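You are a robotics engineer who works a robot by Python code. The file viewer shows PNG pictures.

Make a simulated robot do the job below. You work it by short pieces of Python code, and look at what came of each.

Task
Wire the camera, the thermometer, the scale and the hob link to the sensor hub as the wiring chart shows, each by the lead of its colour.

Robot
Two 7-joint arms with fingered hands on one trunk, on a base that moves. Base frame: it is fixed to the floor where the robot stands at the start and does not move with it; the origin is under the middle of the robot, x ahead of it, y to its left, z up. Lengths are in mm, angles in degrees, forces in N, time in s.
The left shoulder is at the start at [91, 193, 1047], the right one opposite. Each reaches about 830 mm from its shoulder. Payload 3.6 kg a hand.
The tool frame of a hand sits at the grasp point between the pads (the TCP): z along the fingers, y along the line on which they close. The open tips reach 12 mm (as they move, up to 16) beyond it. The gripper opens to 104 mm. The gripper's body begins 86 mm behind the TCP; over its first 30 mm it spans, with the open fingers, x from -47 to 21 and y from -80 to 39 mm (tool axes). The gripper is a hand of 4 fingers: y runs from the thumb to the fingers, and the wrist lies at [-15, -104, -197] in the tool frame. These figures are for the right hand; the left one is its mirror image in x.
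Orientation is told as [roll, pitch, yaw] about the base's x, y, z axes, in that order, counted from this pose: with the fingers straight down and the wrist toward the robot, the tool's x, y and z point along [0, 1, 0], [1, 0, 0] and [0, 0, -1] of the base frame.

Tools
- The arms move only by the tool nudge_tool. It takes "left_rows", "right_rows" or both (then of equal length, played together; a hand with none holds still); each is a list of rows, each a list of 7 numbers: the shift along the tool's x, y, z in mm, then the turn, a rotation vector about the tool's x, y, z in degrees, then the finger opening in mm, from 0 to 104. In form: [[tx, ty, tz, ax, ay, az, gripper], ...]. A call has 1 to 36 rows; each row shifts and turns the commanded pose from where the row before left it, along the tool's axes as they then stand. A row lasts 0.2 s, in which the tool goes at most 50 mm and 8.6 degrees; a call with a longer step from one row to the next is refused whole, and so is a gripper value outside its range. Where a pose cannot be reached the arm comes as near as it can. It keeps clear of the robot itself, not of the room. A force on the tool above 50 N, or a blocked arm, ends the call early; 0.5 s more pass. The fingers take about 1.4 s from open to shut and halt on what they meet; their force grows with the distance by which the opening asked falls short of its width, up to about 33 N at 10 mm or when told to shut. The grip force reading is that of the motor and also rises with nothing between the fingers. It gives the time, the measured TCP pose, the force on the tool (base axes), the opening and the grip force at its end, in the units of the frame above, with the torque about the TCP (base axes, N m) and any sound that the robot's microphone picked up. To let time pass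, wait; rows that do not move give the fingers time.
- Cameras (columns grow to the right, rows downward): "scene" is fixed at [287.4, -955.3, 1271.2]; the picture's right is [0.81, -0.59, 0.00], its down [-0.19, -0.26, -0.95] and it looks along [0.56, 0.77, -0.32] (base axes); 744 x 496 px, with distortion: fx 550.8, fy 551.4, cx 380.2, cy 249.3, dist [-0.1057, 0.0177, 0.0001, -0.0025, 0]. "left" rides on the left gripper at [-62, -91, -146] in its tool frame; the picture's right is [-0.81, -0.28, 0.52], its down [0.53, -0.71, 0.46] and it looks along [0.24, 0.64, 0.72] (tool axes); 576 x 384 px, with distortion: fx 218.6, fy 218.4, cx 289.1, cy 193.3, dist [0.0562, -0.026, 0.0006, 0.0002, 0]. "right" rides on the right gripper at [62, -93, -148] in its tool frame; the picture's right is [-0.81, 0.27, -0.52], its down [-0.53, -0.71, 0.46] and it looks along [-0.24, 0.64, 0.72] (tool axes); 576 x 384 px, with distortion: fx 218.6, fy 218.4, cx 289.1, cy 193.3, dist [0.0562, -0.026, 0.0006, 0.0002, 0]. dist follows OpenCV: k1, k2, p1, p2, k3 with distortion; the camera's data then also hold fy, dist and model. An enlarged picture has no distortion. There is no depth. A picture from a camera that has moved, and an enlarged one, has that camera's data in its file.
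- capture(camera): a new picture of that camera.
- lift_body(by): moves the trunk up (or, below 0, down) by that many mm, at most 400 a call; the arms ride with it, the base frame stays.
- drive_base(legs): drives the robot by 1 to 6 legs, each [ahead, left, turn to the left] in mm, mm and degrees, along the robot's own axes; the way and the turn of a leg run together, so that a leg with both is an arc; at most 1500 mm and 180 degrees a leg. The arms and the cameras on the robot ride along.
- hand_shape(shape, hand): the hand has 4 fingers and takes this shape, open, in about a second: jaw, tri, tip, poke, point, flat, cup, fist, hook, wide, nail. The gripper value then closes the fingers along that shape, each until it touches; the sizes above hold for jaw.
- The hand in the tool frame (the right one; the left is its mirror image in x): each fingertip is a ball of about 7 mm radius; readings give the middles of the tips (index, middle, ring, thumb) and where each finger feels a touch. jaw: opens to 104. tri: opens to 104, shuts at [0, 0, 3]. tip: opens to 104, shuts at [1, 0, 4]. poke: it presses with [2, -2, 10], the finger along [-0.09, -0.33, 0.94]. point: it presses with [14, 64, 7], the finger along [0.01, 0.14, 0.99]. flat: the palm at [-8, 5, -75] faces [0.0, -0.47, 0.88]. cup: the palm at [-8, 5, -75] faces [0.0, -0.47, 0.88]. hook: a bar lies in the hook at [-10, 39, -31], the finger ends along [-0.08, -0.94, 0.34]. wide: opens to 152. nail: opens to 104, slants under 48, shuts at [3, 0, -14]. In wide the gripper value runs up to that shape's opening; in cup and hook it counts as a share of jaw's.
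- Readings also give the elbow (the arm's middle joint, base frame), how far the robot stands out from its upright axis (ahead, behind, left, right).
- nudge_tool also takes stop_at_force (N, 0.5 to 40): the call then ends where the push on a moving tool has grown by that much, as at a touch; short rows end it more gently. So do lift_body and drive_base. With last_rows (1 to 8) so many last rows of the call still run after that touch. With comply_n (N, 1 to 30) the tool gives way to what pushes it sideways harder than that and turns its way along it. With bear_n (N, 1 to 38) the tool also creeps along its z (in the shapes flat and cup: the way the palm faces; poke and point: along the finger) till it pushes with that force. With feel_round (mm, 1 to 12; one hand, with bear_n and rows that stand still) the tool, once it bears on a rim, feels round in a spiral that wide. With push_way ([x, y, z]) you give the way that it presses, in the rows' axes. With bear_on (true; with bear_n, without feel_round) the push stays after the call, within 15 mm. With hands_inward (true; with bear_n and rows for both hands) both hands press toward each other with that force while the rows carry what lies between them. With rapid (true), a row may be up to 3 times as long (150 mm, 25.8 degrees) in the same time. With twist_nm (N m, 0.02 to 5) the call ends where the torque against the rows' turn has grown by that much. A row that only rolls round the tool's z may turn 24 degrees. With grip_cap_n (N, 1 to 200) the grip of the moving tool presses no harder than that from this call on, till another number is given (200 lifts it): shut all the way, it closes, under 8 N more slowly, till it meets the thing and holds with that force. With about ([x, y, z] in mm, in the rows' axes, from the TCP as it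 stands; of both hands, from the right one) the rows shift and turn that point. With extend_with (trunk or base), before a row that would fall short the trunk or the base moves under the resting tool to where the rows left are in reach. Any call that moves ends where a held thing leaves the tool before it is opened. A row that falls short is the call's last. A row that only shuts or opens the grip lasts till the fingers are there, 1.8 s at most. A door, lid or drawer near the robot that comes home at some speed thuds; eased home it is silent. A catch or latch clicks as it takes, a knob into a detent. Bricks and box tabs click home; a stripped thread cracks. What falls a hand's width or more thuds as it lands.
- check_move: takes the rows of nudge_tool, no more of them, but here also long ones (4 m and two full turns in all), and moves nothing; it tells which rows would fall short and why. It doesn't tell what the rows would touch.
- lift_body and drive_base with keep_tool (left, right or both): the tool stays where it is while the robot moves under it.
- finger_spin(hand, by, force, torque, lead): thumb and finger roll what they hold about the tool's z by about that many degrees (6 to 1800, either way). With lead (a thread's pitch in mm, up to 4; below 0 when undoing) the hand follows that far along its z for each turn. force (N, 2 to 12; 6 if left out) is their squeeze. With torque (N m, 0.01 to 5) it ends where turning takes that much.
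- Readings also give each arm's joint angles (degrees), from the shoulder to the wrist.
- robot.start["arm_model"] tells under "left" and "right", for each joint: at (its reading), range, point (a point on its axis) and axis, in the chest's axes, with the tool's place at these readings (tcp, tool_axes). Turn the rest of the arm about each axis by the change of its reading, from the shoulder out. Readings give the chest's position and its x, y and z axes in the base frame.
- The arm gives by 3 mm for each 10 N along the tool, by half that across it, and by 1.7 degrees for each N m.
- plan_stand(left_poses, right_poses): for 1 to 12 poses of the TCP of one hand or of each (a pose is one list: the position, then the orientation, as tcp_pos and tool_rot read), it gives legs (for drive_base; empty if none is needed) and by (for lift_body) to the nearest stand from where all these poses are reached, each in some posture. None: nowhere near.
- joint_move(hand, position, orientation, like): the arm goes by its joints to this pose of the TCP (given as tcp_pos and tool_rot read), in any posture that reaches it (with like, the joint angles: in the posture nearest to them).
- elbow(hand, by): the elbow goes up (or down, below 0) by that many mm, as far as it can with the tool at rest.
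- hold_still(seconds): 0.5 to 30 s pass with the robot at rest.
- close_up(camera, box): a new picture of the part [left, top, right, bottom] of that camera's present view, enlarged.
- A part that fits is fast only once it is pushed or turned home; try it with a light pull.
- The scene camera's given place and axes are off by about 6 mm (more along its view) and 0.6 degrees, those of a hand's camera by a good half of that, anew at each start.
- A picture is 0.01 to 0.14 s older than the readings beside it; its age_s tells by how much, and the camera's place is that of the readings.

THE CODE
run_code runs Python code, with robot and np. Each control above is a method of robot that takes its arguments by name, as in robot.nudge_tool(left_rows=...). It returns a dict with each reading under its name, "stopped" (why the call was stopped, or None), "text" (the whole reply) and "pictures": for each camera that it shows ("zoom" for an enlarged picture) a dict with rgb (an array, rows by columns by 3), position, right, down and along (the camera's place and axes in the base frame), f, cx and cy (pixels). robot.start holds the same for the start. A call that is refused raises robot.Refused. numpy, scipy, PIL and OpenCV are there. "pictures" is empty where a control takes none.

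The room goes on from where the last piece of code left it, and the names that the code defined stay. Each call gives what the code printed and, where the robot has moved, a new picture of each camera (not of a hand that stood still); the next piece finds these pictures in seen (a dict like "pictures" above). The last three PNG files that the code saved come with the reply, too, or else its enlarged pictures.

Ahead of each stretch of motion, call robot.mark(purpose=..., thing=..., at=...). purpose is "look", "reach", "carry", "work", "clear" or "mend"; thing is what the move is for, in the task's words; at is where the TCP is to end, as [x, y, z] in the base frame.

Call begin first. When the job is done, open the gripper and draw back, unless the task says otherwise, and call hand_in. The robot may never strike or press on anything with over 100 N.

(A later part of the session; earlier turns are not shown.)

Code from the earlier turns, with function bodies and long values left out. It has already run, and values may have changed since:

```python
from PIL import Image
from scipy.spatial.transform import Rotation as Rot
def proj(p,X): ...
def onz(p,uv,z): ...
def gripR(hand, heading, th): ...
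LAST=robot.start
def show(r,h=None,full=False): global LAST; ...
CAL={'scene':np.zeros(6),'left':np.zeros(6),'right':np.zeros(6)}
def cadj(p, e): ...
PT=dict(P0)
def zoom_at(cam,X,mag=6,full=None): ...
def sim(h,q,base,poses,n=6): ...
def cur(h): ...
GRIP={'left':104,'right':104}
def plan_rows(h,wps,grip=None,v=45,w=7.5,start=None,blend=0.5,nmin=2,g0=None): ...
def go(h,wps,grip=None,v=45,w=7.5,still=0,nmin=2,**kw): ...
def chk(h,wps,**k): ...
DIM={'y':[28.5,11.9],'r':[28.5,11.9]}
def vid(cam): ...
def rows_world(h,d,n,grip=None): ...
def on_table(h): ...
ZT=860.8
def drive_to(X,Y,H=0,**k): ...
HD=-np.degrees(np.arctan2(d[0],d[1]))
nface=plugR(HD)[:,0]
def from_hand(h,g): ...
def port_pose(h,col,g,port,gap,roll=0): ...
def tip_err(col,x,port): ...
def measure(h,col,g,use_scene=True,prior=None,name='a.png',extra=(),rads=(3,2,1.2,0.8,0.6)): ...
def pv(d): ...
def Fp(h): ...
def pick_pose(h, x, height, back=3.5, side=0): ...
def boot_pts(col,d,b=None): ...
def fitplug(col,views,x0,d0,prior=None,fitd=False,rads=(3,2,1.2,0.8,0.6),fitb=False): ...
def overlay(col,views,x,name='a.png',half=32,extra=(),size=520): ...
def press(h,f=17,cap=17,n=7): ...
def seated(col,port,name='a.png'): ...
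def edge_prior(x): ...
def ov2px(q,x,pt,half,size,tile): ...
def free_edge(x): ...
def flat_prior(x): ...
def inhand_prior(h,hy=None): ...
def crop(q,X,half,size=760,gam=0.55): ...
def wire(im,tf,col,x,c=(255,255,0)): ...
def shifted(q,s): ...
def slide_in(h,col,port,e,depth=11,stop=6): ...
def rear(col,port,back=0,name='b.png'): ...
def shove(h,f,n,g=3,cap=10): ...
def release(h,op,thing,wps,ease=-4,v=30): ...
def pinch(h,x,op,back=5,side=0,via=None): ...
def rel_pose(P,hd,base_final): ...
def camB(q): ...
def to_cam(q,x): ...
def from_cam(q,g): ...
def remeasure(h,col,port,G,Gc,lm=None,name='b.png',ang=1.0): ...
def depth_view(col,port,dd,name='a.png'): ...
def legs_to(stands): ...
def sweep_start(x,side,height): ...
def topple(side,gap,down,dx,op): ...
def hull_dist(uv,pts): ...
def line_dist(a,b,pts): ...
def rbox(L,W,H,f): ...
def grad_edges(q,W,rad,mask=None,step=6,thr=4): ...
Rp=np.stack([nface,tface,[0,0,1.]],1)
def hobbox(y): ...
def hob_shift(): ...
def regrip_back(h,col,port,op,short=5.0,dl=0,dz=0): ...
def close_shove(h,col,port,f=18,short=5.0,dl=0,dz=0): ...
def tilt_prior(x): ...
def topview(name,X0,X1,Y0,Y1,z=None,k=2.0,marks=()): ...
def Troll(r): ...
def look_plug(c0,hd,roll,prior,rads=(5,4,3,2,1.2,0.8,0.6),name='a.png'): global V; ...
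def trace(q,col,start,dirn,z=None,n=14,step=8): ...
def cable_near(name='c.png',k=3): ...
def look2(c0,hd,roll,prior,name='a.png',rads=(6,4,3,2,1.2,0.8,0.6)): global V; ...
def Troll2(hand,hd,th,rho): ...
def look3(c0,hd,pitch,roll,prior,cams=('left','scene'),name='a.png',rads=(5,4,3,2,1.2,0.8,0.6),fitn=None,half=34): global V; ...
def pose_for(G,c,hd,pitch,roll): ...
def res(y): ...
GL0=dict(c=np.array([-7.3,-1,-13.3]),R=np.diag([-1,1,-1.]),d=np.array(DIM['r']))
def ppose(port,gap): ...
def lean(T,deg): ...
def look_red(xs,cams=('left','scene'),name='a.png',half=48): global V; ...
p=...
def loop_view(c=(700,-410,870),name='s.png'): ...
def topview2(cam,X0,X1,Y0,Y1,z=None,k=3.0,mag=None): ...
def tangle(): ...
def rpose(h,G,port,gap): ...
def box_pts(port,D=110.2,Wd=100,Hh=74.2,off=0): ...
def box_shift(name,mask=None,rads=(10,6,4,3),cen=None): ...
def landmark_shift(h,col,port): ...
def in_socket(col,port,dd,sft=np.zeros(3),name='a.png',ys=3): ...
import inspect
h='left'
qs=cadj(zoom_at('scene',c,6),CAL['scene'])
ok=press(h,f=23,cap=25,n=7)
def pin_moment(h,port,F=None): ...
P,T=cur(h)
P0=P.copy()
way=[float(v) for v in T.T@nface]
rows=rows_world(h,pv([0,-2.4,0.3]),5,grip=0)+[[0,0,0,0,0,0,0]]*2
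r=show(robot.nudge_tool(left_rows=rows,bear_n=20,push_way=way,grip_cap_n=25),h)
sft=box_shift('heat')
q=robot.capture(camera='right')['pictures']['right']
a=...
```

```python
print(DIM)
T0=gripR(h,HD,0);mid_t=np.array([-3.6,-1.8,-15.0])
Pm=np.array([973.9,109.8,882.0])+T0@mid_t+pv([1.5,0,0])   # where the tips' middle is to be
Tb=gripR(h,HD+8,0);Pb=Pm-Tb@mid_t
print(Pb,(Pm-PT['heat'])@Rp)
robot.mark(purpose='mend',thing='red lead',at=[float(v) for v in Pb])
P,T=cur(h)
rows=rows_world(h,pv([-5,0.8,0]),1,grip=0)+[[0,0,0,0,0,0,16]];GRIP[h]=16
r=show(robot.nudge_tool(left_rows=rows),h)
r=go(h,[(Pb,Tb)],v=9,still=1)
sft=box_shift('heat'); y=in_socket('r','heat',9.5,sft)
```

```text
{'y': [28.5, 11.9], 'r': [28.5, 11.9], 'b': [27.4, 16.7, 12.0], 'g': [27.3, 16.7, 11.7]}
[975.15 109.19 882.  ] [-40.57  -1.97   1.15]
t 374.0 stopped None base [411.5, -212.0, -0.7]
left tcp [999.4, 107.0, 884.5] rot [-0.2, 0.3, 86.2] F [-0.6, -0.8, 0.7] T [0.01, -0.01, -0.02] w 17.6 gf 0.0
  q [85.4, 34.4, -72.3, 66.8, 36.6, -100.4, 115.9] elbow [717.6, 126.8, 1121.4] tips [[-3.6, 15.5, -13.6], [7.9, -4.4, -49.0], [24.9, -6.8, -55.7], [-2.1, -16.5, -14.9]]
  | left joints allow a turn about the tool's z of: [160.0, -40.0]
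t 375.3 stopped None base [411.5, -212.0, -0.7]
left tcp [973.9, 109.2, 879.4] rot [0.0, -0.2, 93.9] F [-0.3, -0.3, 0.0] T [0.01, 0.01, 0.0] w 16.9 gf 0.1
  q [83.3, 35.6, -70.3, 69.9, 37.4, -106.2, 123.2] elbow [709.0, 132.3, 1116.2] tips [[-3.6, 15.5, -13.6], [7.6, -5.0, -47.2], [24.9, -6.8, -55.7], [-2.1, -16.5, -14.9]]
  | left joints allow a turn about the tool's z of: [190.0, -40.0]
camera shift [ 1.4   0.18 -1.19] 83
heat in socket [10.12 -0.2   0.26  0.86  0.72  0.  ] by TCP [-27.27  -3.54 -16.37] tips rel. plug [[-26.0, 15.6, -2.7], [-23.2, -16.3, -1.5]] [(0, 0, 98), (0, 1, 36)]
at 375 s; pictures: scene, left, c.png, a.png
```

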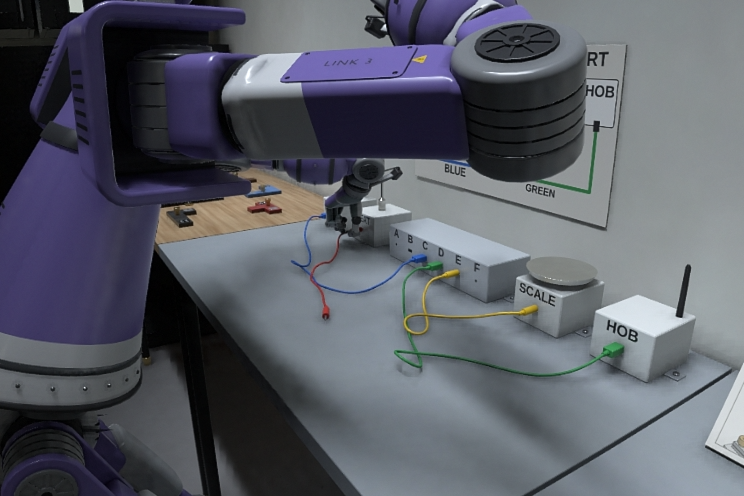

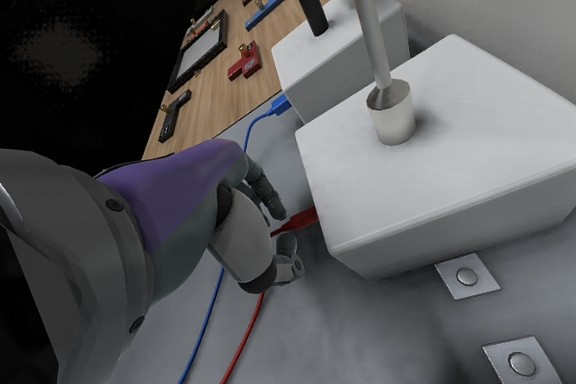

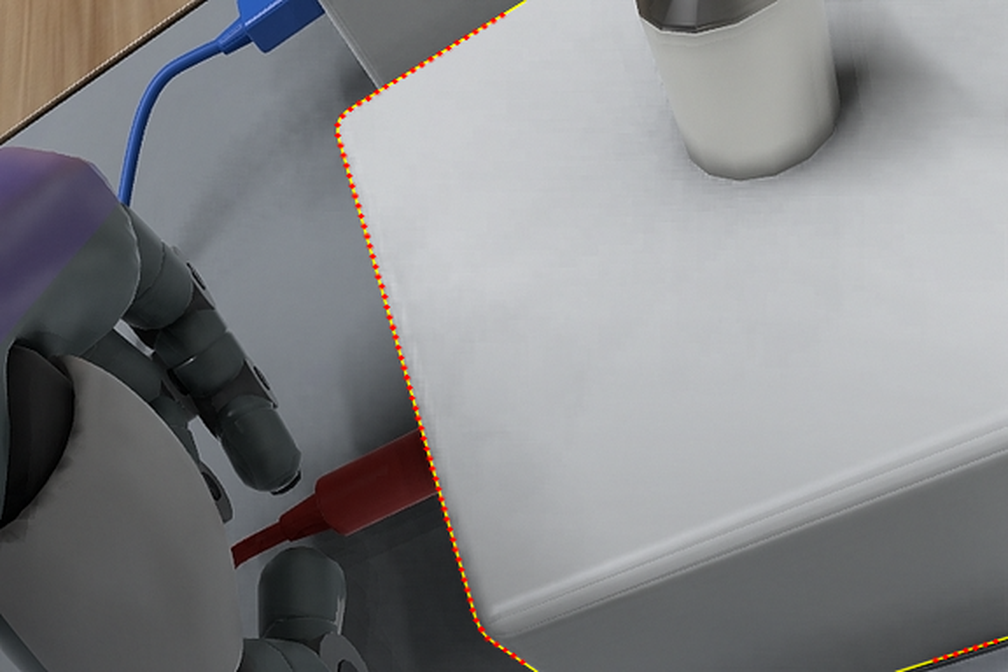

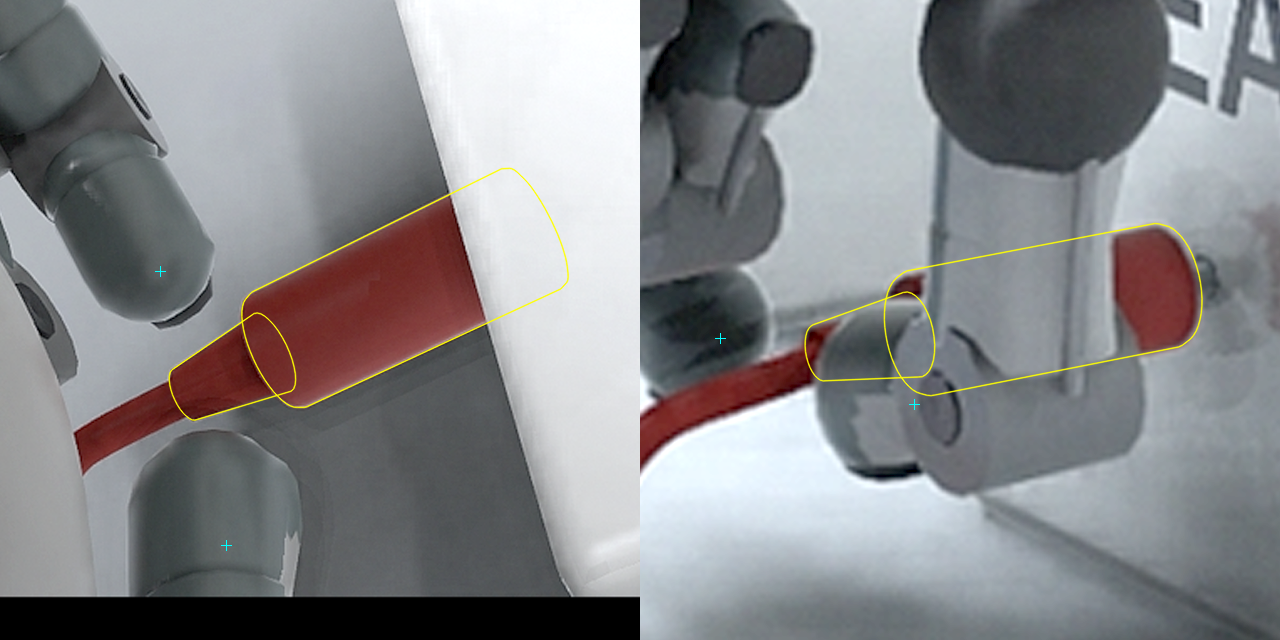

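```python
robot.mark(purpose='work',thing='red lead',at=[float(v) for v in cur(h)[0]+pv([11,0.7,1.6])])
rows=rows_world(h,pv([2.5,0.7,1.8]),1,grip=12)+[[0,0,0,0,0,0,0]];GRIP[h]=0
r=show(robot.nudge_tool(left_rows=rows,grip_cap_n=14),h)
sft=box_shift('heat'); y=in_socket('r','heat',9.5,sft)
```

```text
t 377.0 stopped None base [411.5, -212.0, -0.7]
left tcp [975.6, 109.8, 880.6] rot [0.0, -0.2, 93.9] F [-1.3, 0.0, 0.8] T [-0.02, -0.01, -0.03] w 1.9 gf 13.8
  q [83.6, 35.2, -70.4, 69.3, 37.3, -106.1, 122.8] elbow [712.8, 132.2, 1118.8] tips [[-4.0, 4.8, -13.5], [8.0, -3.9, -52.9], [25.0, -7.2, -60.8], [-3.0, -9.7, -16.2]]
  | left_touch: [[-3.7, 1.9, -13.8], -, -, [-3.5, -4.6, -14.9]]
  | left joints allow a turn about the tool's z of: [180.0, -40.0]
camera shift [ 1.63  1.64 -1.75] 83
heat in socket [9.47 0.16 0.09 0.71 0.33 0.  ] by TCP [-24.94  -3.51 -15.2 ] tips rel. plug [[-21.9, 5.4, -1.7], [-20.9, -9.1, 1.0]] [(0, 0, 103), (0, 1, 17)]
at 377 s; pictures: scene, left, c.png, a.png
```

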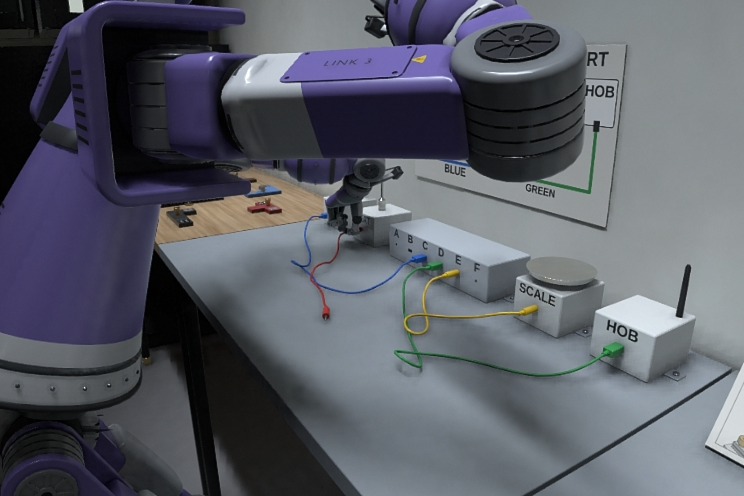

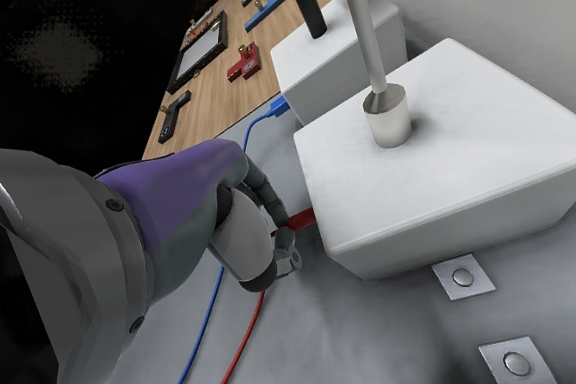

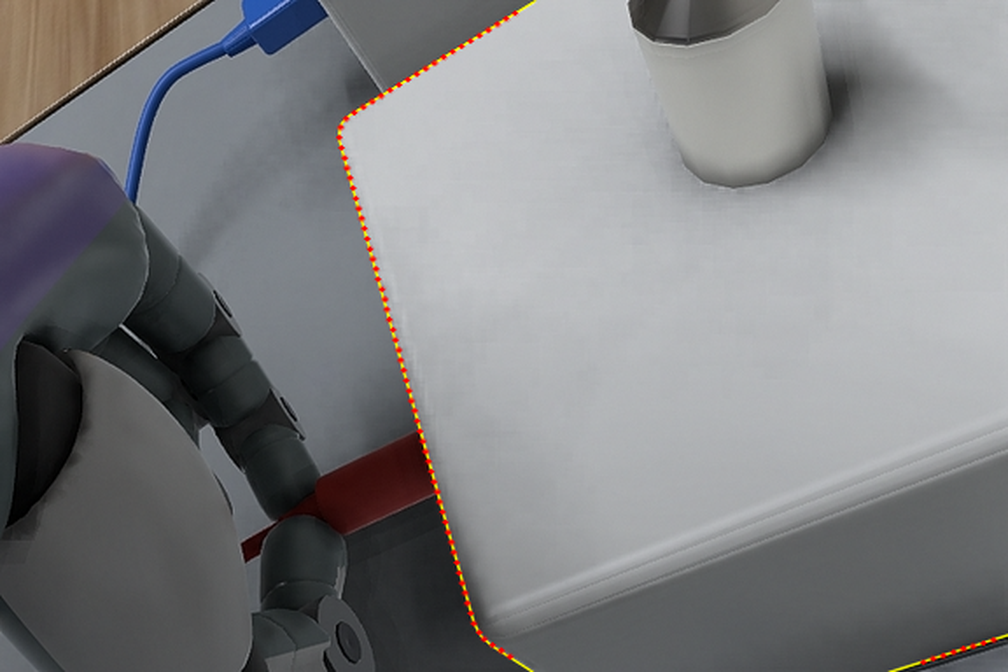

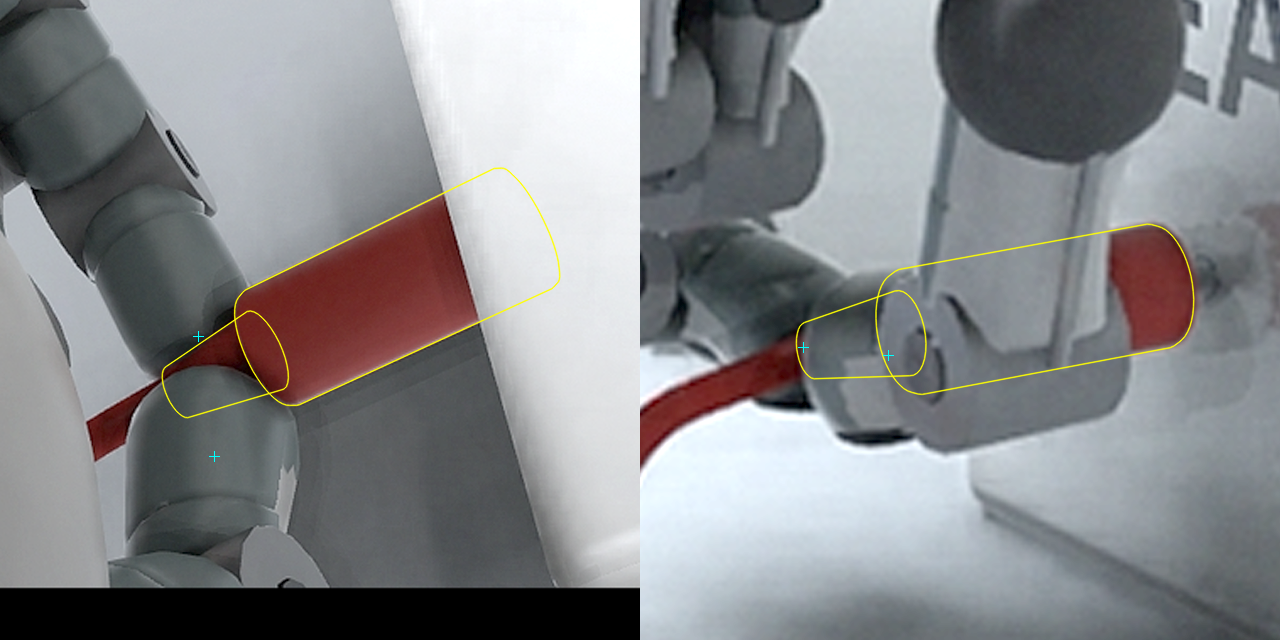

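```python
ok=press(h,f=20,cap=16,n=9);print(ok);pin_moment(h,'heat')
sft=box_shift('heat'); y=in_socket('r','heat',14 if ok else 11,sft)
```

```text
t 379.1 stopped None base [411.5, -212.0, -0.7]
left tcp [984.3, 110.0, 881.4] rot [0.3, -0.4, 94.2] F [-14.5, 1.8, -0.3] T [-0.01, -0.2, 0.01] w 0.2 gf 16.1
  q [84.5, 33.0, -70.4, 64.4, 36.7, -104.7, 121.1] elbow [723.2, 119.1, 1117.6] tips [[-4.3, 6.2, -12.6], [8.5, -3.5, -59.1], [24.3, -3.5, -65.0], [0.7, -10.1, -16.0]]
  | left_mean force: [-11.98, 0.85, 0.46]
  | left_touch: [[-4.5, 1.6, -13.6], -, -, [-0.8, -5.7, -14.6]]
  | right_mean force: [0.03, 0.14, 0.17]
  | left joints allow a turn about the tool's z of: [180.0, -30.0]
  | heard: snap
went 8.665898050499452 F [-12.01   0.03   0.46]
True
F(n,t,z) [-14.6   0.8  -0.3] moment about pin [ 15.  -1. -12.]
camera shift [ 1.65  1.6  -1.28] 78
heat in socket [14.62 -0.02  0.13 -1.09  0.36  0.  ] by TCP [-21.35  -3.18 -14.54] tips rel. plug [[-18.2, 6.9, -1.8], [-20.8, -10.0, 1.5]] [(0, 0, 56), (0, 1, 17)]
at 379 s; pictures: scene, left, c.png, a.png
```

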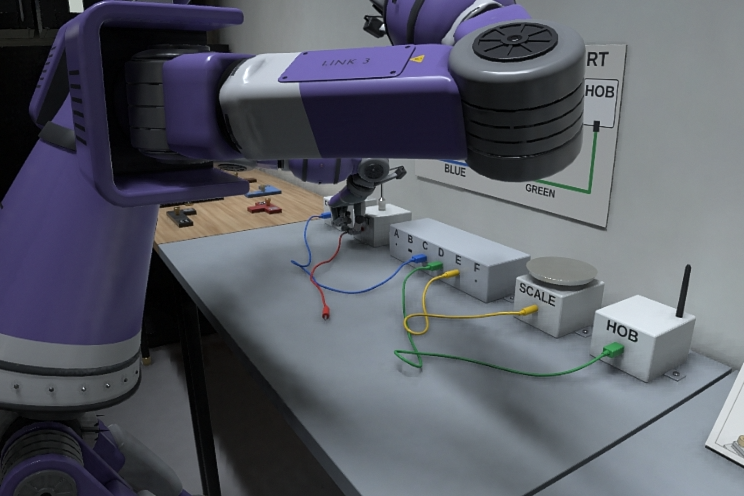

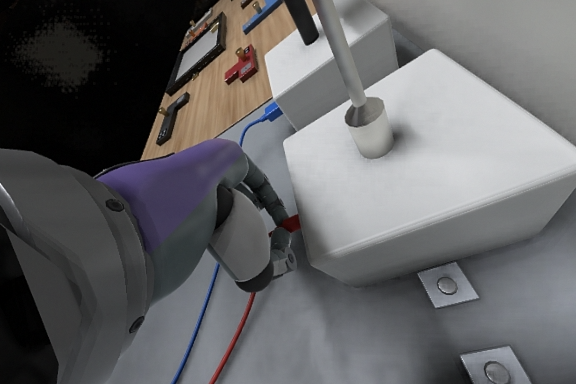

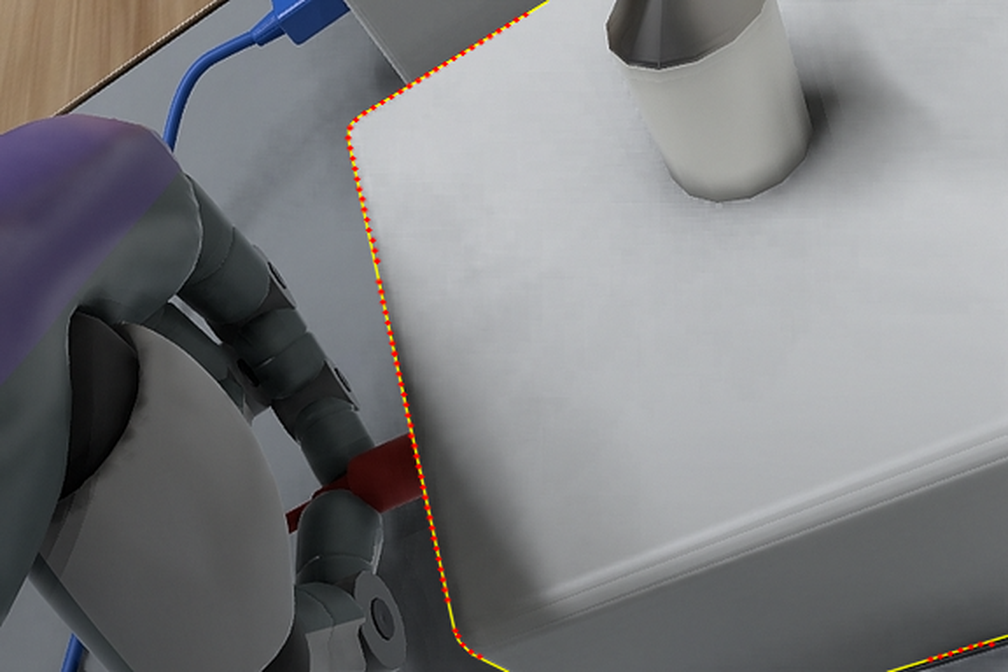

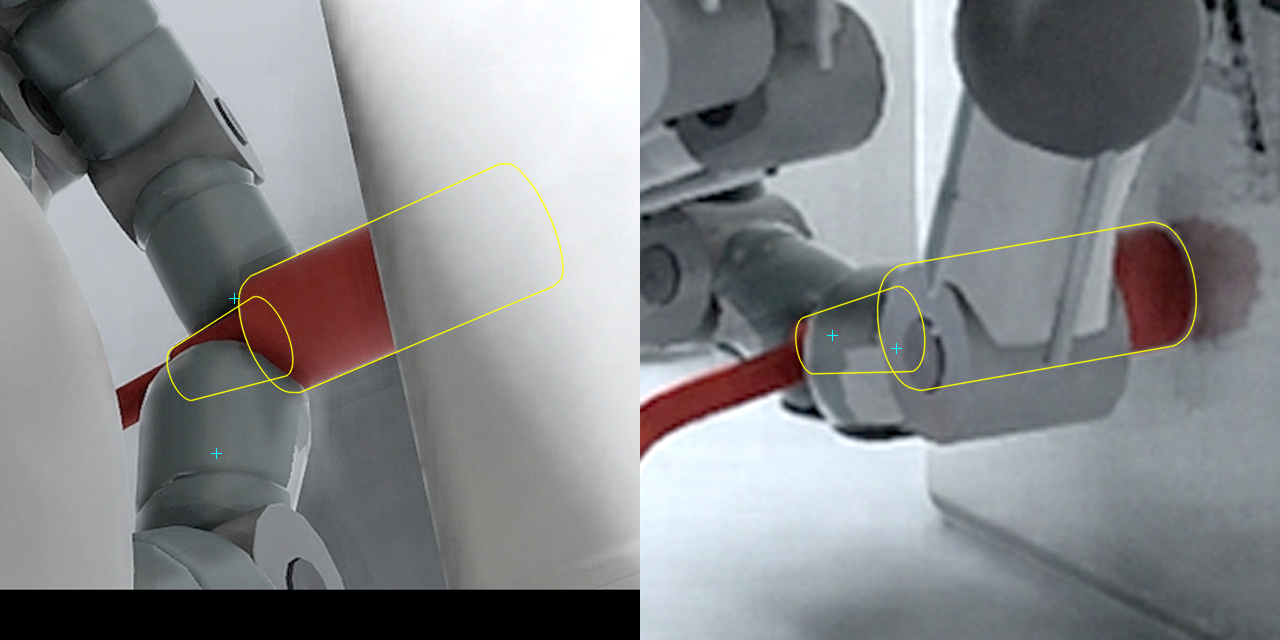

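```python
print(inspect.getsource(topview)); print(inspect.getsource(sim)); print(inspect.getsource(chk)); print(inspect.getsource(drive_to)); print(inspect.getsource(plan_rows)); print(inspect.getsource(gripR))
q=cadj(robot.capture(camera='scene')['pictures']['scene'],CAL['scene'])
p=onz(q,np.array([[326.,314.]]),ZT+6);print(p)
p=np.array(p).reshape(-1)[:3]
qs=cadj(zoom_at('scene',p,6),CAL['scene']);a,tf=crop(qs,p,45,700,0.8);Image.fromarray(a).save('a.png')
topview('b.png',600,1060,-380,300)
```

```text
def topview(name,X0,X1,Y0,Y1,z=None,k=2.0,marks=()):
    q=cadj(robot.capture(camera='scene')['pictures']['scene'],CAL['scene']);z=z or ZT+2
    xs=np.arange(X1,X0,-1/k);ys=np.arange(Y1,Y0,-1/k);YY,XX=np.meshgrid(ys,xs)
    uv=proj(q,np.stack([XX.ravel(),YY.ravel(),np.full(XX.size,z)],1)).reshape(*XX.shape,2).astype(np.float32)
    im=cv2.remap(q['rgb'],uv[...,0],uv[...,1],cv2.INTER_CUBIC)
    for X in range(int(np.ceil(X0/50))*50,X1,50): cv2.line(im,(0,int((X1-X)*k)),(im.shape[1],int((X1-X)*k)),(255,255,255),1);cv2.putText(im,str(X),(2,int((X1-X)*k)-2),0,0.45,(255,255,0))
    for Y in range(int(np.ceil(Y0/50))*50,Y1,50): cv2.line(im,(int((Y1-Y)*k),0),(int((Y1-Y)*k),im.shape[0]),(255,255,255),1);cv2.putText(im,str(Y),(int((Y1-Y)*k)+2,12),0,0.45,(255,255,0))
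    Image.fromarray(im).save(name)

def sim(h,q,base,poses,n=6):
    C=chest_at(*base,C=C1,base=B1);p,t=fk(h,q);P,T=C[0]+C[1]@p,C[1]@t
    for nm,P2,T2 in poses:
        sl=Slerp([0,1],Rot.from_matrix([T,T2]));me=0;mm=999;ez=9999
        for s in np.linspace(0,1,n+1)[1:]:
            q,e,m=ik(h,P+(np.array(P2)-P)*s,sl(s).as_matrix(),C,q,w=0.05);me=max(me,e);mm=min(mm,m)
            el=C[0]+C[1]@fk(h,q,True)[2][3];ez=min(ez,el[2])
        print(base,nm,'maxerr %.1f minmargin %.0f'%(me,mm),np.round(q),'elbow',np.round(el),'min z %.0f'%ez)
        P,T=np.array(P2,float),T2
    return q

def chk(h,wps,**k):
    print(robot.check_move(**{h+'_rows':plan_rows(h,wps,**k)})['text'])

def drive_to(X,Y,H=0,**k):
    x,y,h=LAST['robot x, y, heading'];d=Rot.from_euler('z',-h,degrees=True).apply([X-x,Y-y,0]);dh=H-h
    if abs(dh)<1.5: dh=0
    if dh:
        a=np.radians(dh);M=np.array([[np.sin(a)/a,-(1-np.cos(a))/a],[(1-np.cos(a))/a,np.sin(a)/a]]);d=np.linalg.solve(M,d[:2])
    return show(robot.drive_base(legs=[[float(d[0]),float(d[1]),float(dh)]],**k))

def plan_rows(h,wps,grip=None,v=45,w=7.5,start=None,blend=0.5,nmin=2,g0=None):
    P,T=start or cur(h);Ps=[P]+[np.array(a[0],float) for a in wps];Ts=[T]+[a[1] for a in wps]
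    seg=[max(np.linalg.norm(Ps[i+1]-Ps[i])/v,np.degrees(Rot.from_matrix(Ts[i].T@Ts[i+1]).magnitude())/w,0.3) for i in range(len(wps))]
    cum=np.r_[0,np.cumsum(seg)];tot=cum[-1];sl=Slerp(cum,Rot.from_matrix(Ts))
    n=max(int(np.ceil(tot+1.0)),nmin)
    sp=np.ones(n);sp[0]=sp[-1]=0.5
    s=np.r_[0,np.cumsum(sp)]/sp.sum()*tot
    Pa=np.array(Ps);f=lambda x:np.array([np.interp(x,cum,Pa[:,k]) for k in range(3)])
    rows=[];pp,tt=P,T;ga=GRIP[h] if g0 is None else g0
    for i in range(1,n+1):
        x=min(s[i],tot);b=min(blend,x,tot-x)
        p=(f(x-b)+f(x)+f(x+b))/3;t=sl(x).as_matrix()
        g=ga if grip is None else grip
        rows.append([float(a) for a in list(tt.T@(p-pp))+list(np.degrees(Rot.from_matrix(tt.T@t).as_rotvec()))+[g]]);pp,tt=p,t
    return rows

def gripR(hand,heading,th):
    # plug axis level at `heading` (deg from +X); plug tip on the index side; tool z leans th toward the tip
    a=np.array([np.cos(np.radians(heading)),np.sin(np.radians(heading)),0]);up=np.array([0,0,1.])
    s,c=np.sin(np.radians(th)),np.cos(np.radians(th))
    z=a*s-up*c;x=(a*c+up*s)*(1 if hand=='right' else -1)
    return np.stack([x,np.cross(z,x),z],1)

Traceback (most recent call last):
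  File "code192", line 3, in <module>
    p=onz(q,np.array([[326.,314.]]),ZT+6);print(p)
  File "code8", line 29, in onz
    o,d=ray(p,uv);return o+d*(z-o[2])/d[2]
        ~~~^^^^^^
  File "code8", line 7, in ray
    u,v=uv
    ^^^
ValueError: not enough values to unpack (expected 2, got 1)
at 379 s; pictures: none, as the robot has not moved
```

```python
p=onz(q,(326.,314.),ZT+6);print(p)
qs=cadj(zoom_at('scene',p,6),CAL['scene']);a,tf=crop(qs,p,45,700,0.8);Image.fromarray(a).save('a.png')
topview('b.png',600,1060,-380,300)
```

```text
[ 729.4  -202.29  866.8 ]
at 379 s; pictures: a.png, b.png
```

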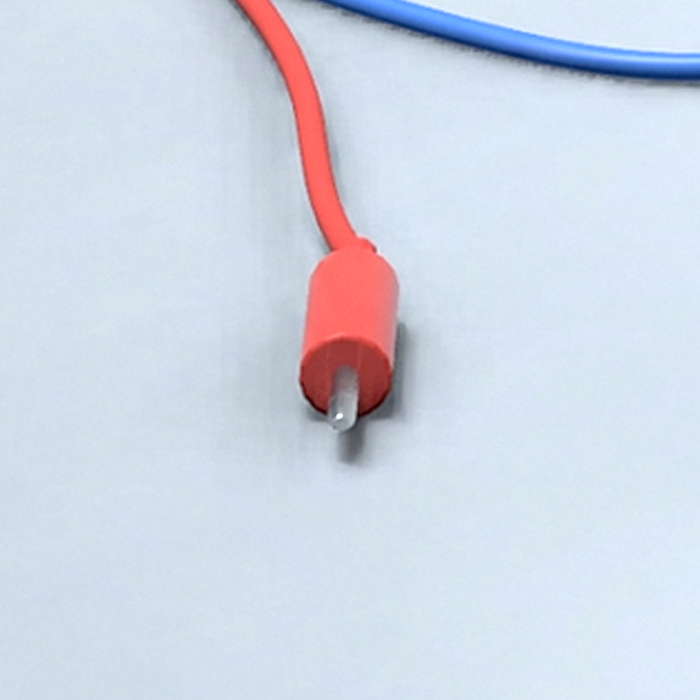

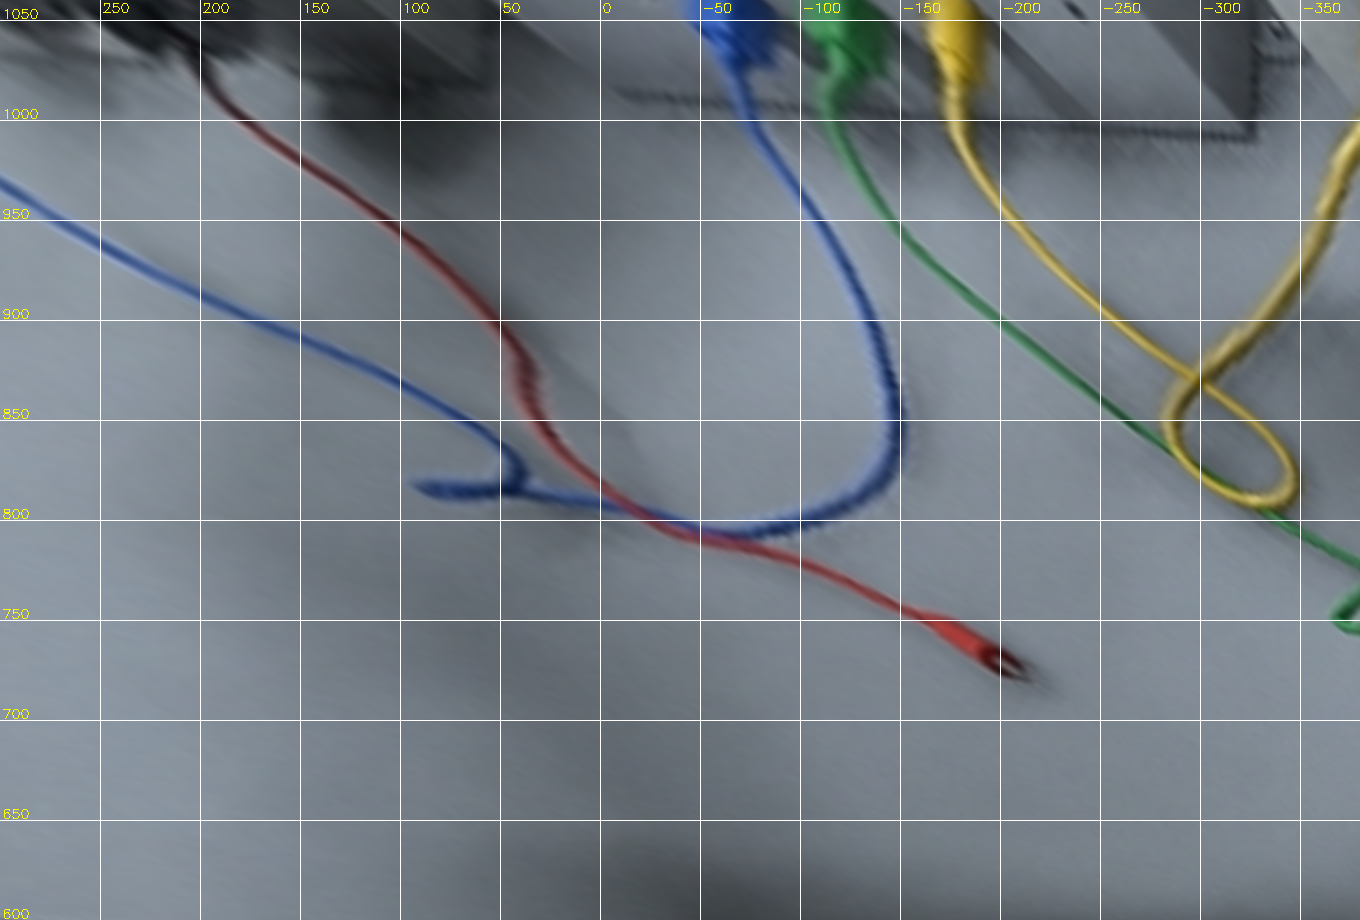

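```python
x2=fitplug('r',[qs],np.r_[735,-194,ZT+6,-123,0,0],DIM['r'],prior=on_table(6),rads=(6,4,3,2,1.2,0.8,0.6));print(x2,fitplug.n)
overlay('r',[qs],x2,'a.png')
Pp,Tp=pick_pose(h,x2,0.5,4.5,0.8)
print(GL0)
PA,TA=rpose(h,GL0,'A',16);print(PA)
qn=np.array(LAST['left_joint angles'])
poses=[('above',Pp+[0,0,60],Tp),('pick',Pp,Tp),('lift',Pp+[0,0,70],Tp),('mid',np.array([860,-100,930.]),gripR(h,-50,0)),('A',PA,TA),('A in',PA+nface*26,TA),('shove',PA+nface*17,gripR(h,HD+8,0))]
for base in [(411.5,-212,-0.7),(385,-300,0),(390,-380,0)]:
    sim(h,qn,base,poses);print()
print([ (j['range']) for j in robot.start['arm_model']['left']['joints']] if 'joints' in robot.start['arm_model']['left'] else robot.start['arm_model']['left'])
```

```text
[ 732.2  -197.5   866.78 -123.15    0.05    0.     28.5    11.9 ] [(0, 0, 57), (0, 1, 3)]
{'c': array([ -5. ,  -1. , -13.3]), 'R': array([[-1.,  0.,  0.],
       [ 0.,  1.,  0.],
       [ 0.,  0., -1.]]), 'd': array([28.5, 11.9])}
code176:5: RuntimeWarning: invalid value encountered in divide
  T=gripR(h,HD,0);a=T@G['R'][:,0];ax=np.cross(a,nface);T=Rot.from_rotvec(ax/np.linalg.norm(ax)*np.arcsin(np.linalg.norm(ax))).as_matrix()@T
[nan nan nan]
(411.5, -212, -0.7) above maxerr 0.0 minmargin 2 [ 85.  42. -97. 142.  24. -77.  72.] elbow [ 689.  165. 1125.] min z 1121
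(411.5, -212, -0.7) pick maxerr 0.0 minmargin 3 [  77.   42. -101.  134.   14.  -71.   72.] elbow [ 672.  164. 1094.] min z 1094
(411.5, -212, -0.7) lift maxerr 0.0 minmargin 1 [ 84.  42. -94. 143.  26. -79.  71.] elbow [ 688.  166. 1124.] min z 1099
(411.5, -212, -0.7) mid maxerr 0.0 minmargin 2 [  84.   34.  -81.  120.   34. -113.  115.] elbow [ 711.  127. 1115.] min z 1113
numpy/linalg/_linalg.py:2431: RuntimeWarning: invalid value encountered in det
  r = _umath_linalg.det(a, signature=signature)
Traceback (most recent call last):
  File "code194", line 9, in <module>
    sim(h,qn,base,poses);print()
    ~~~^^^^^^^^^^^^^^^^^
  File "code15", line 7, in sim
    sl=Slerp([0,1],Rot.from_matrix([T,T2]));me=0;mm=999;ez=9999
                   ~~~~~~~~~~~~~~~^^^^^^^^
numpy.linalg.LinAlgError: SVD did not converge
at 379 s; pictures: a.png
```

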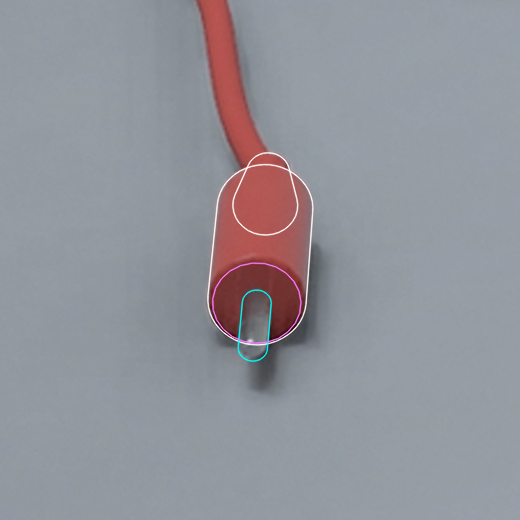

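```python
def rpose(h,G,port,gap):
    T=gripR(h,HD,0);a=T@G['R'][:,0];ax=np.cross(a,nface);s=np.linalg.norm(ax)
    if s>1e-9: T=Rot.from_rotvec(ax/s*np.arcsin(s)).as_matrix()@T
    return PT[port]-nface*(G['d'][0]/2+14+gap)-T@G['c'],T
PA,TA=rpose(h,GL0,'A',16);print(PA)
poses=[('above',Pp+[0,0,60],Tp),('pick',Pp,Tp),('lift',Pp+[0,0,50],Tp),('mid',np.array([860,-100,920.]),gripR(h,-50,0)),('A',PA,TA),('A in',PA+nface*26,TA),('shove',PA+nface*17,gripR(h,HD+8,0))]
for base in [(411.5,-212,-0.7),(385,-300,0),(390,-380,0)]:
    sim(h,qn,base,poses);print()
print(robot.start['arm_model']['left'])
```

```text
[960.49 -33.49 882.66]
(411.5, -212, -0.7) above maxerr 0.0 minmargin 2 [ 85.  42. -97. 142.  24. -77.  72.] elbow [ 689.  165. 1125.] min z 1121
(411.5, -212, -0.7) pick maxerr 0.0 minmargin 3 [  77.   42. -101.  134.   14.  -71.   72.] elbow [ 672.  164. 1094.] min z 1094
(411.5, -212, -0.7) lift maxerr 0.0 minmargin 3 [ 82.  42. -96. 141.  22. -77.  71.] elbow [ 682.  166. 1114.] min z 1097
(411.5, -212, -0.7) mid maxerr 0.0 minmargin 2 [  81.   34.  -80.  119.   31. -113.  114.] elbow [ 706.  126. 1105.] min z 1103
(411.5, -212, -0.7) A maxerr 0.0 minmargin 1 [  86.   22.  -79.   74.   41. -112.  133.] elbow [ 738.   69. 1117.] min z 1106
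(411.5, -212, -0.7) A in maxerr 0.0 minmargin 4 [  91.   19.  -84.   65.   46. -106.  131.] elbow [ 751.   49. 1135.] min z 1120
(411.5, -212, -0.7) shove maxerr 0.0 minmargin 7 [  93.   18.  -88.   62.   52. -108.  139.] elbow [ 755.   44. 1142.] min z 1136

(385, -300, 0) above maxerr 0.0 minmargin 3 [ 83.  62. -92. 141.  30. -60.  57.] elbow [ 586.  154. 1157.] min z 1123
(385, -300, 0) pick maxerr 0.0 minmargin 4 [ 75.  60. -94. 133.  20. -55.  59.] elbow [ 581.  146. 1128.] min z 1128
(385, -300, 0) lift maxerr 0.0 minmargin 4 [ 80.  62. -91. 140.  29. -60.  57.] elbow [ 583.  153. 1149.] min z 1131
(385, -300, 0) mid maxerr 0.0 minmargin 5 [  81.   47.  -78.  118.   32. -101.  105.] elbow [ 639.  102. 1127.] min z 1127
(385, -300, 0) A maxerr 0.0 minmargin 10 [  86.   29.  -75.   69.   38. -104.  122.] elbow [ 697.   18. 1122.] min z 1121
(385, -300, 0) A in maxerr 0.0 minmargin 11 [  89.   24.  -79.   58.   40. -100.  119.] elbow [ 712.   -7. 1133.] min z 1124
(385, -300, 0) shove maxerr 0.0 minmargin 13 [  90.   23.  -80.   55.   44. -102.  125.] elbow [ 716.  -13. 1137.] min z 1134

(390, -380, 0) above maxerr 0.1 minmargin 4 [ 79.  80. -88. 140.  38. -46.  44.] elbow [ 512.  114. 1194.] min z 1125
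(390, -380, 0) pick maxerr 0.0 minmargin 5 [ 71.  75. -90. 133.  25. -40.  49.] elbow [ 523.  106. 1168.] min z 1168
(390, -380, 0) lift maxerr 0.0 minmargin 5 [ 76.  79. -87. 139.  36. -45.  44.] elbow [ 513.  113. 1189.] min z 1172
(390, -380, 0) mid maxerr 0.0 minmargin 6 [ 79.  61. -76. 119.  33. -91.  99.] elbow [ 594.   71. 1152.] min z 1152
(390, -380, 0) A maxerr 0.0 minmargin 16 [ 85.  38. -74.  70.  38. -99. 116.] elbow [ 679.  -18. 1128.] min z 1128
(390, -380, 0) A in maxerr 0.0 minmargin 17 [ 88.  33. -76.  59.  39. -95. 113.] elbow [ 697.  -42. 1135.] min z 1129
(390, -380, 0) shove maxerr 0.0 minmargin 16 [ 89.  32. -77.  57.  41. -99. 119.] elbow [ 701.  -48. 1137.] min z 1135

{'at': [130.03, 10.75, -55.58, 93.44, 56.26, -115.17, 64.99], 'range': [[-66.0, 170.0], [-23.0, 147.0], [-147.0, 147.0], [2.0, 144.0], [-164.0, 164.0], [-115.0, 115.0], [-172.0, 172.0]], 'point': [[20.0, 124.6, 0.0], [20.0, 192.6, 0.0], [90.4, 210.1, 59.1], [247.6, 227.2, 212.6], [242.3, 155.6, 277.4], [185.4, -5.0, 373.9], [237.8, -5.0, 357.4]], 'axis': [[0.0, -1.0, 0.0], [-0.6431, 0.0, 0.7657], [-0.7523, -0.1865, -0.6319], [0.6113, -0.5553, -0.5639], [0.2904, 0.8202, -0.4929], [-0.2726, -0.4228, -0.8642], [-0.9537, -0.0001, 0.3009]], 'slides': [False, False, False, False, False, False, False], 'tcp': [385.0, -20.0, 274.0], 'tool_axes': [[-0.0001, 1.0, 0.0], [0.8142, 0.0001, 0.5805], [0.5805, 0.0, -0.8142]]}
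at 379 s; pictures: none, as the robot has not moved
```

```python
bx,by,bh=LAST['robot x, y, heading'];BX,BY=385,-330
dl=np.array([BX-bx,BY-by,0])
P,T=cur(h)
Pab=Pp+[0,0,65]-dl
wps=[(np.array([930,95,935.]),gripR(h,-12,0)),(Pab,Tp)]
P1=P+pv([-4,0,0])
print(robot.check_move(left_rows=plan_rows(h,[(P1+pv([-4,0,24]),T)]+wps,v=35,grip=20))['text'])
```

```text
every row is in reach
left fingertips at the last pose, as now bent (base frame): [[771.0, -79.0, 932.0], [770.0, -64.0, 977.0], [779.0, -49.0, 984.0], [762.0, -67.0, 934.0]]
at 379 s; pictures: scene
```

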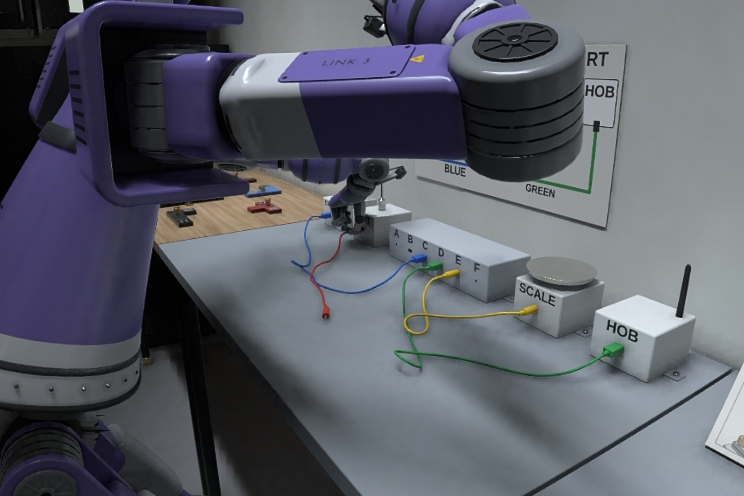

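```python
robot.mark(purpose='clear',thing='red lead',at=[float(v) for v in wps[0][0]])
P1=P+pv([-1,0,0])
rows=rows_world(h,pv([-6.2,0,0]),1)+[[0,0,0,0,0,0,20]];GRIP[h]=20
rows+=plan_rows(h,[(P1+pv([-5,0,26]),T)]+wps,start=(P1,T),v=35,grip=20)
r=show(robot.nudge_tool(left_rows=rows),h)
robot.mark(purpose='reach',thing='red lead',at=[float(v) for v in Pp+[0,0,65]])
drive_to(BX,BY,0)
seated('r','heat','b.png')
x2,=look_red([x2])
```

```text
t 384.4 stopped None base [411.5, -212.0, -0.7]
left tcp [762.7, -72.4, 919.6] rot [0.1, -0.5, -33.6] F [0.5, -0.5, -0.4] T [0.02, 0.01, -0.01] w 21.1 gf 0.0
  q [79.1, 71.7, -85.7, 142.9, 34.0, -55.3, 50.7] elbow [576.8, 263.1, 1168.2] tips [[-2.5, 17.0, -14.4], [8.9, -3.6, -46.4], [24.7, -7.5, -55.5], [-3.4, -17.5, -13.8]]
  | left joints allow a turn about the tool's z of: [240.0, 0.0]
t 386.4 stopped None base [387.8, -334.0, -0.8]
left tcp [737.0, -191.1, 920.0] rot [0.1, -0.5, -33.4] F [1.0, -0.3, 0.5] T [-0.03, 0.01, 0.06] w 21.1 gf 0.1
  q [79.2, 71.7, -85.7, 142.9, 34.1, -55.3, 50.7] elbow [552.6, 142.1, 1168.9] tips [[-2.5, 17.0, -14.4], [8.9, -3.6, -46.4], [24.7, -7.5, -55.5], [-3.4, -17.5, -13.8]]
right tcp [858.1, -527.0, 1200.5] rot [0.2, -20.1, 0.3] F [0.4, -1.0, -0.9] T [0.0, 0.0, 0.03] w 16.9 gf 0.1
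  q [110.1, 63.2, -60.8, 135.3, 56.2, -88.2, 65.2] elbow [597.2, -795.3, 1243.6] tips [[3.4, 16.3, -14.2], [-7.6, -4.3, -47.3], [-24.8, -7.1, -55.3], [2.9, -16.4, -14.4]]
heat depth etc [14.3  -0.02  0.21 -0.05  0.21  0.  ] of 14
[ 731.77 -197.97  866.93 -123.2 ] [(0, 0, 89), (0, 1, 24), (1, 0, 57), (1, 1, 3)] in hand [-8.71 -1.05 53.05]
at 386 s; pictures: scene, right, left, b.png, a.png
```

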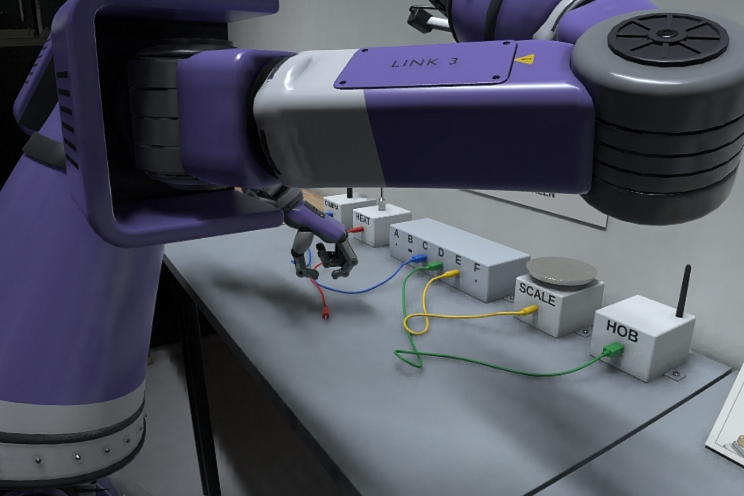

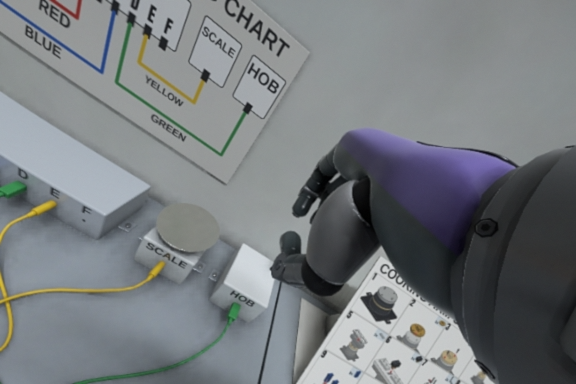

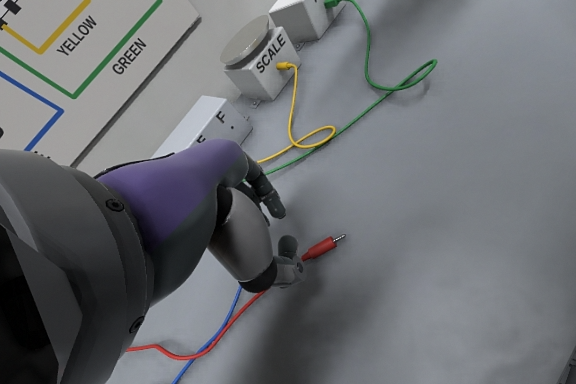

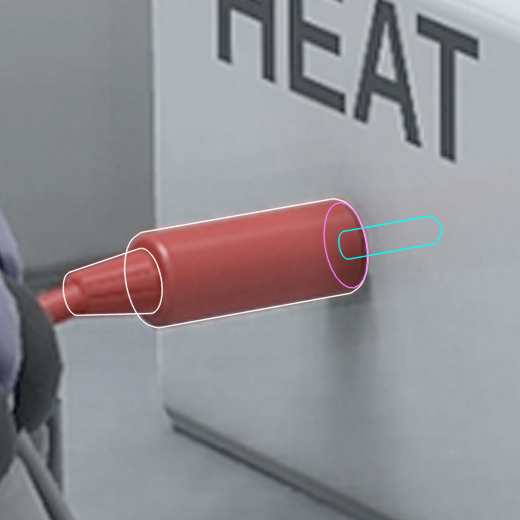

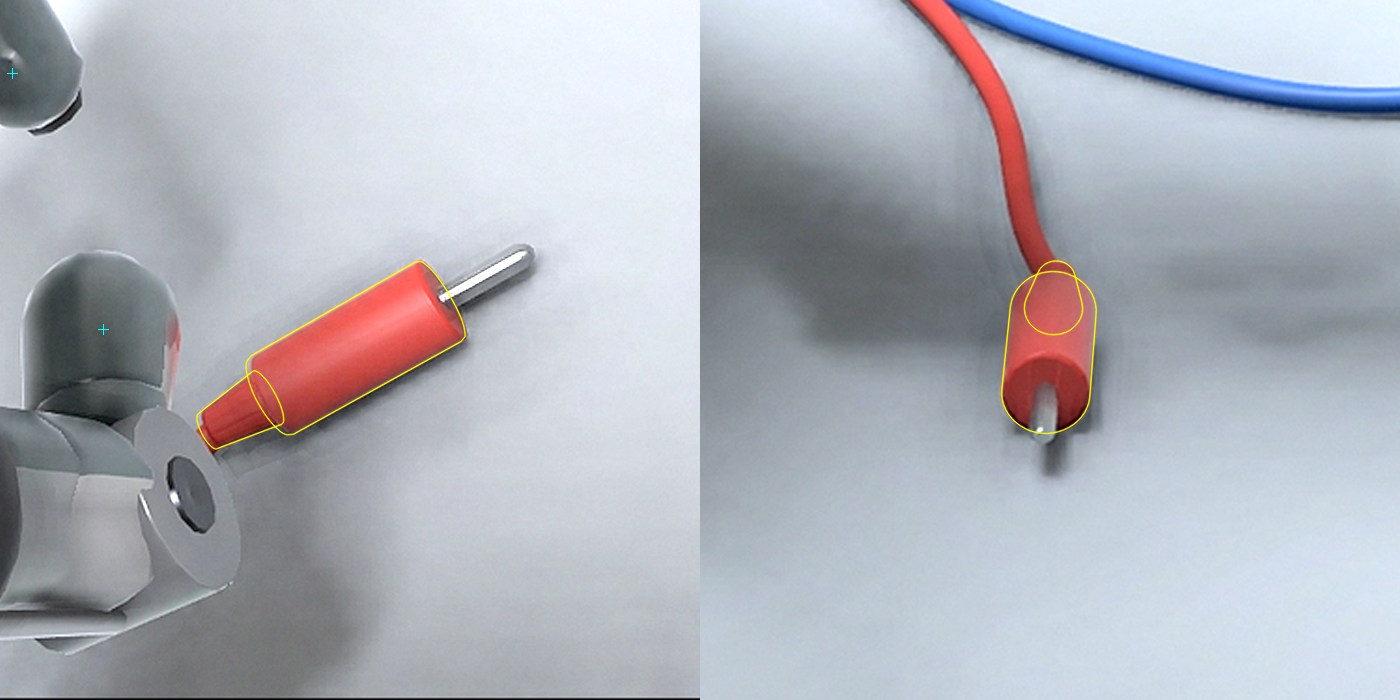

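```python
Pp,Tp=pick_pose(h,x2,0.5,4.5,0.8)
robot.mark(purpose='reach',thing='red lead',at=[float(v) for v in Pp])
r=go(h,[(Pp+[0,0,12],Tp)],v=25,grip=20)
pinch(h,x2,20,back=4.5,side=0.8)
x=measure(h,'r',GL0)
```

```text
t 387.6 stopped None base [387.7, -334.3, -0.8]
left tcp [735.9, -193.3, 866.3] rot [0.0, 0.1, -33.4] F [0.7, 0.8, -0.1] T [0.0, -0.06, 0.0] w 21.1 gf 0.1
  q [71.6, 67.8, -88.0, 136.6, 24.0, -51.5, 53.1] elbow [553.7, 137.7, 1141.2] tips [[-2.5, 17.0, -14.4], [8.9, -3.6, -46.4], [24.7, -7.5, -55.5], [-3.4, -17.5, -13.8]]
  | left joints allow a turn about the tool's z of: [250.0, -70.0]
touch [736.8, -192.3, 852.3] [0.61, 0.35, 2.39] [[-6.2, 14.3, -6.6], None, None, [-2.1, -17.1, -6.9]]
t 390.7 stopped None base [387.7, -334.3, -0.8]
left tcp [737.4, -191.4, 852.4] rot [0.1, 0.0, -32.8] F [1.1, 1.1, 1.8] T [-0.03, 0.02, 0.02] w 9.1 gf 5.4
  q [69.8, 67.1, -88.1, 134.7, 21.7, -50.3, 54.0] elbow [552.3, 136.2, 1135.1] tips [[-4.0, 10.6, -14.7], [7.7, -4.3, -52.2], [24.0, -7.0, -60.4], [-3.5, -13.2, -15.2]]
  | left_mean force: [0.66, -0.38, 2.95]
  | left_touch: [[-4.4, 7.7, -12.1], -, -, [-3.2, -6.2, -14.2]]
  | right_mean force: [0.02, 0.06, -0.09]
  | left joints allow a turn about the tool's z of: [250.0, -70.0]
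plug [ 733.36 -196.37  867.85 -126.99    2.99    0.  ] n [(0, 0, 117), (0, 1, 2), (1, 0, 32), (1, 1, 2)] sd [0.09 0.06 0.1  0.35 0.46] in hand [ -6.33  -0.7  -15.46]
at 391 s; pictures: scene, left, a.png
```

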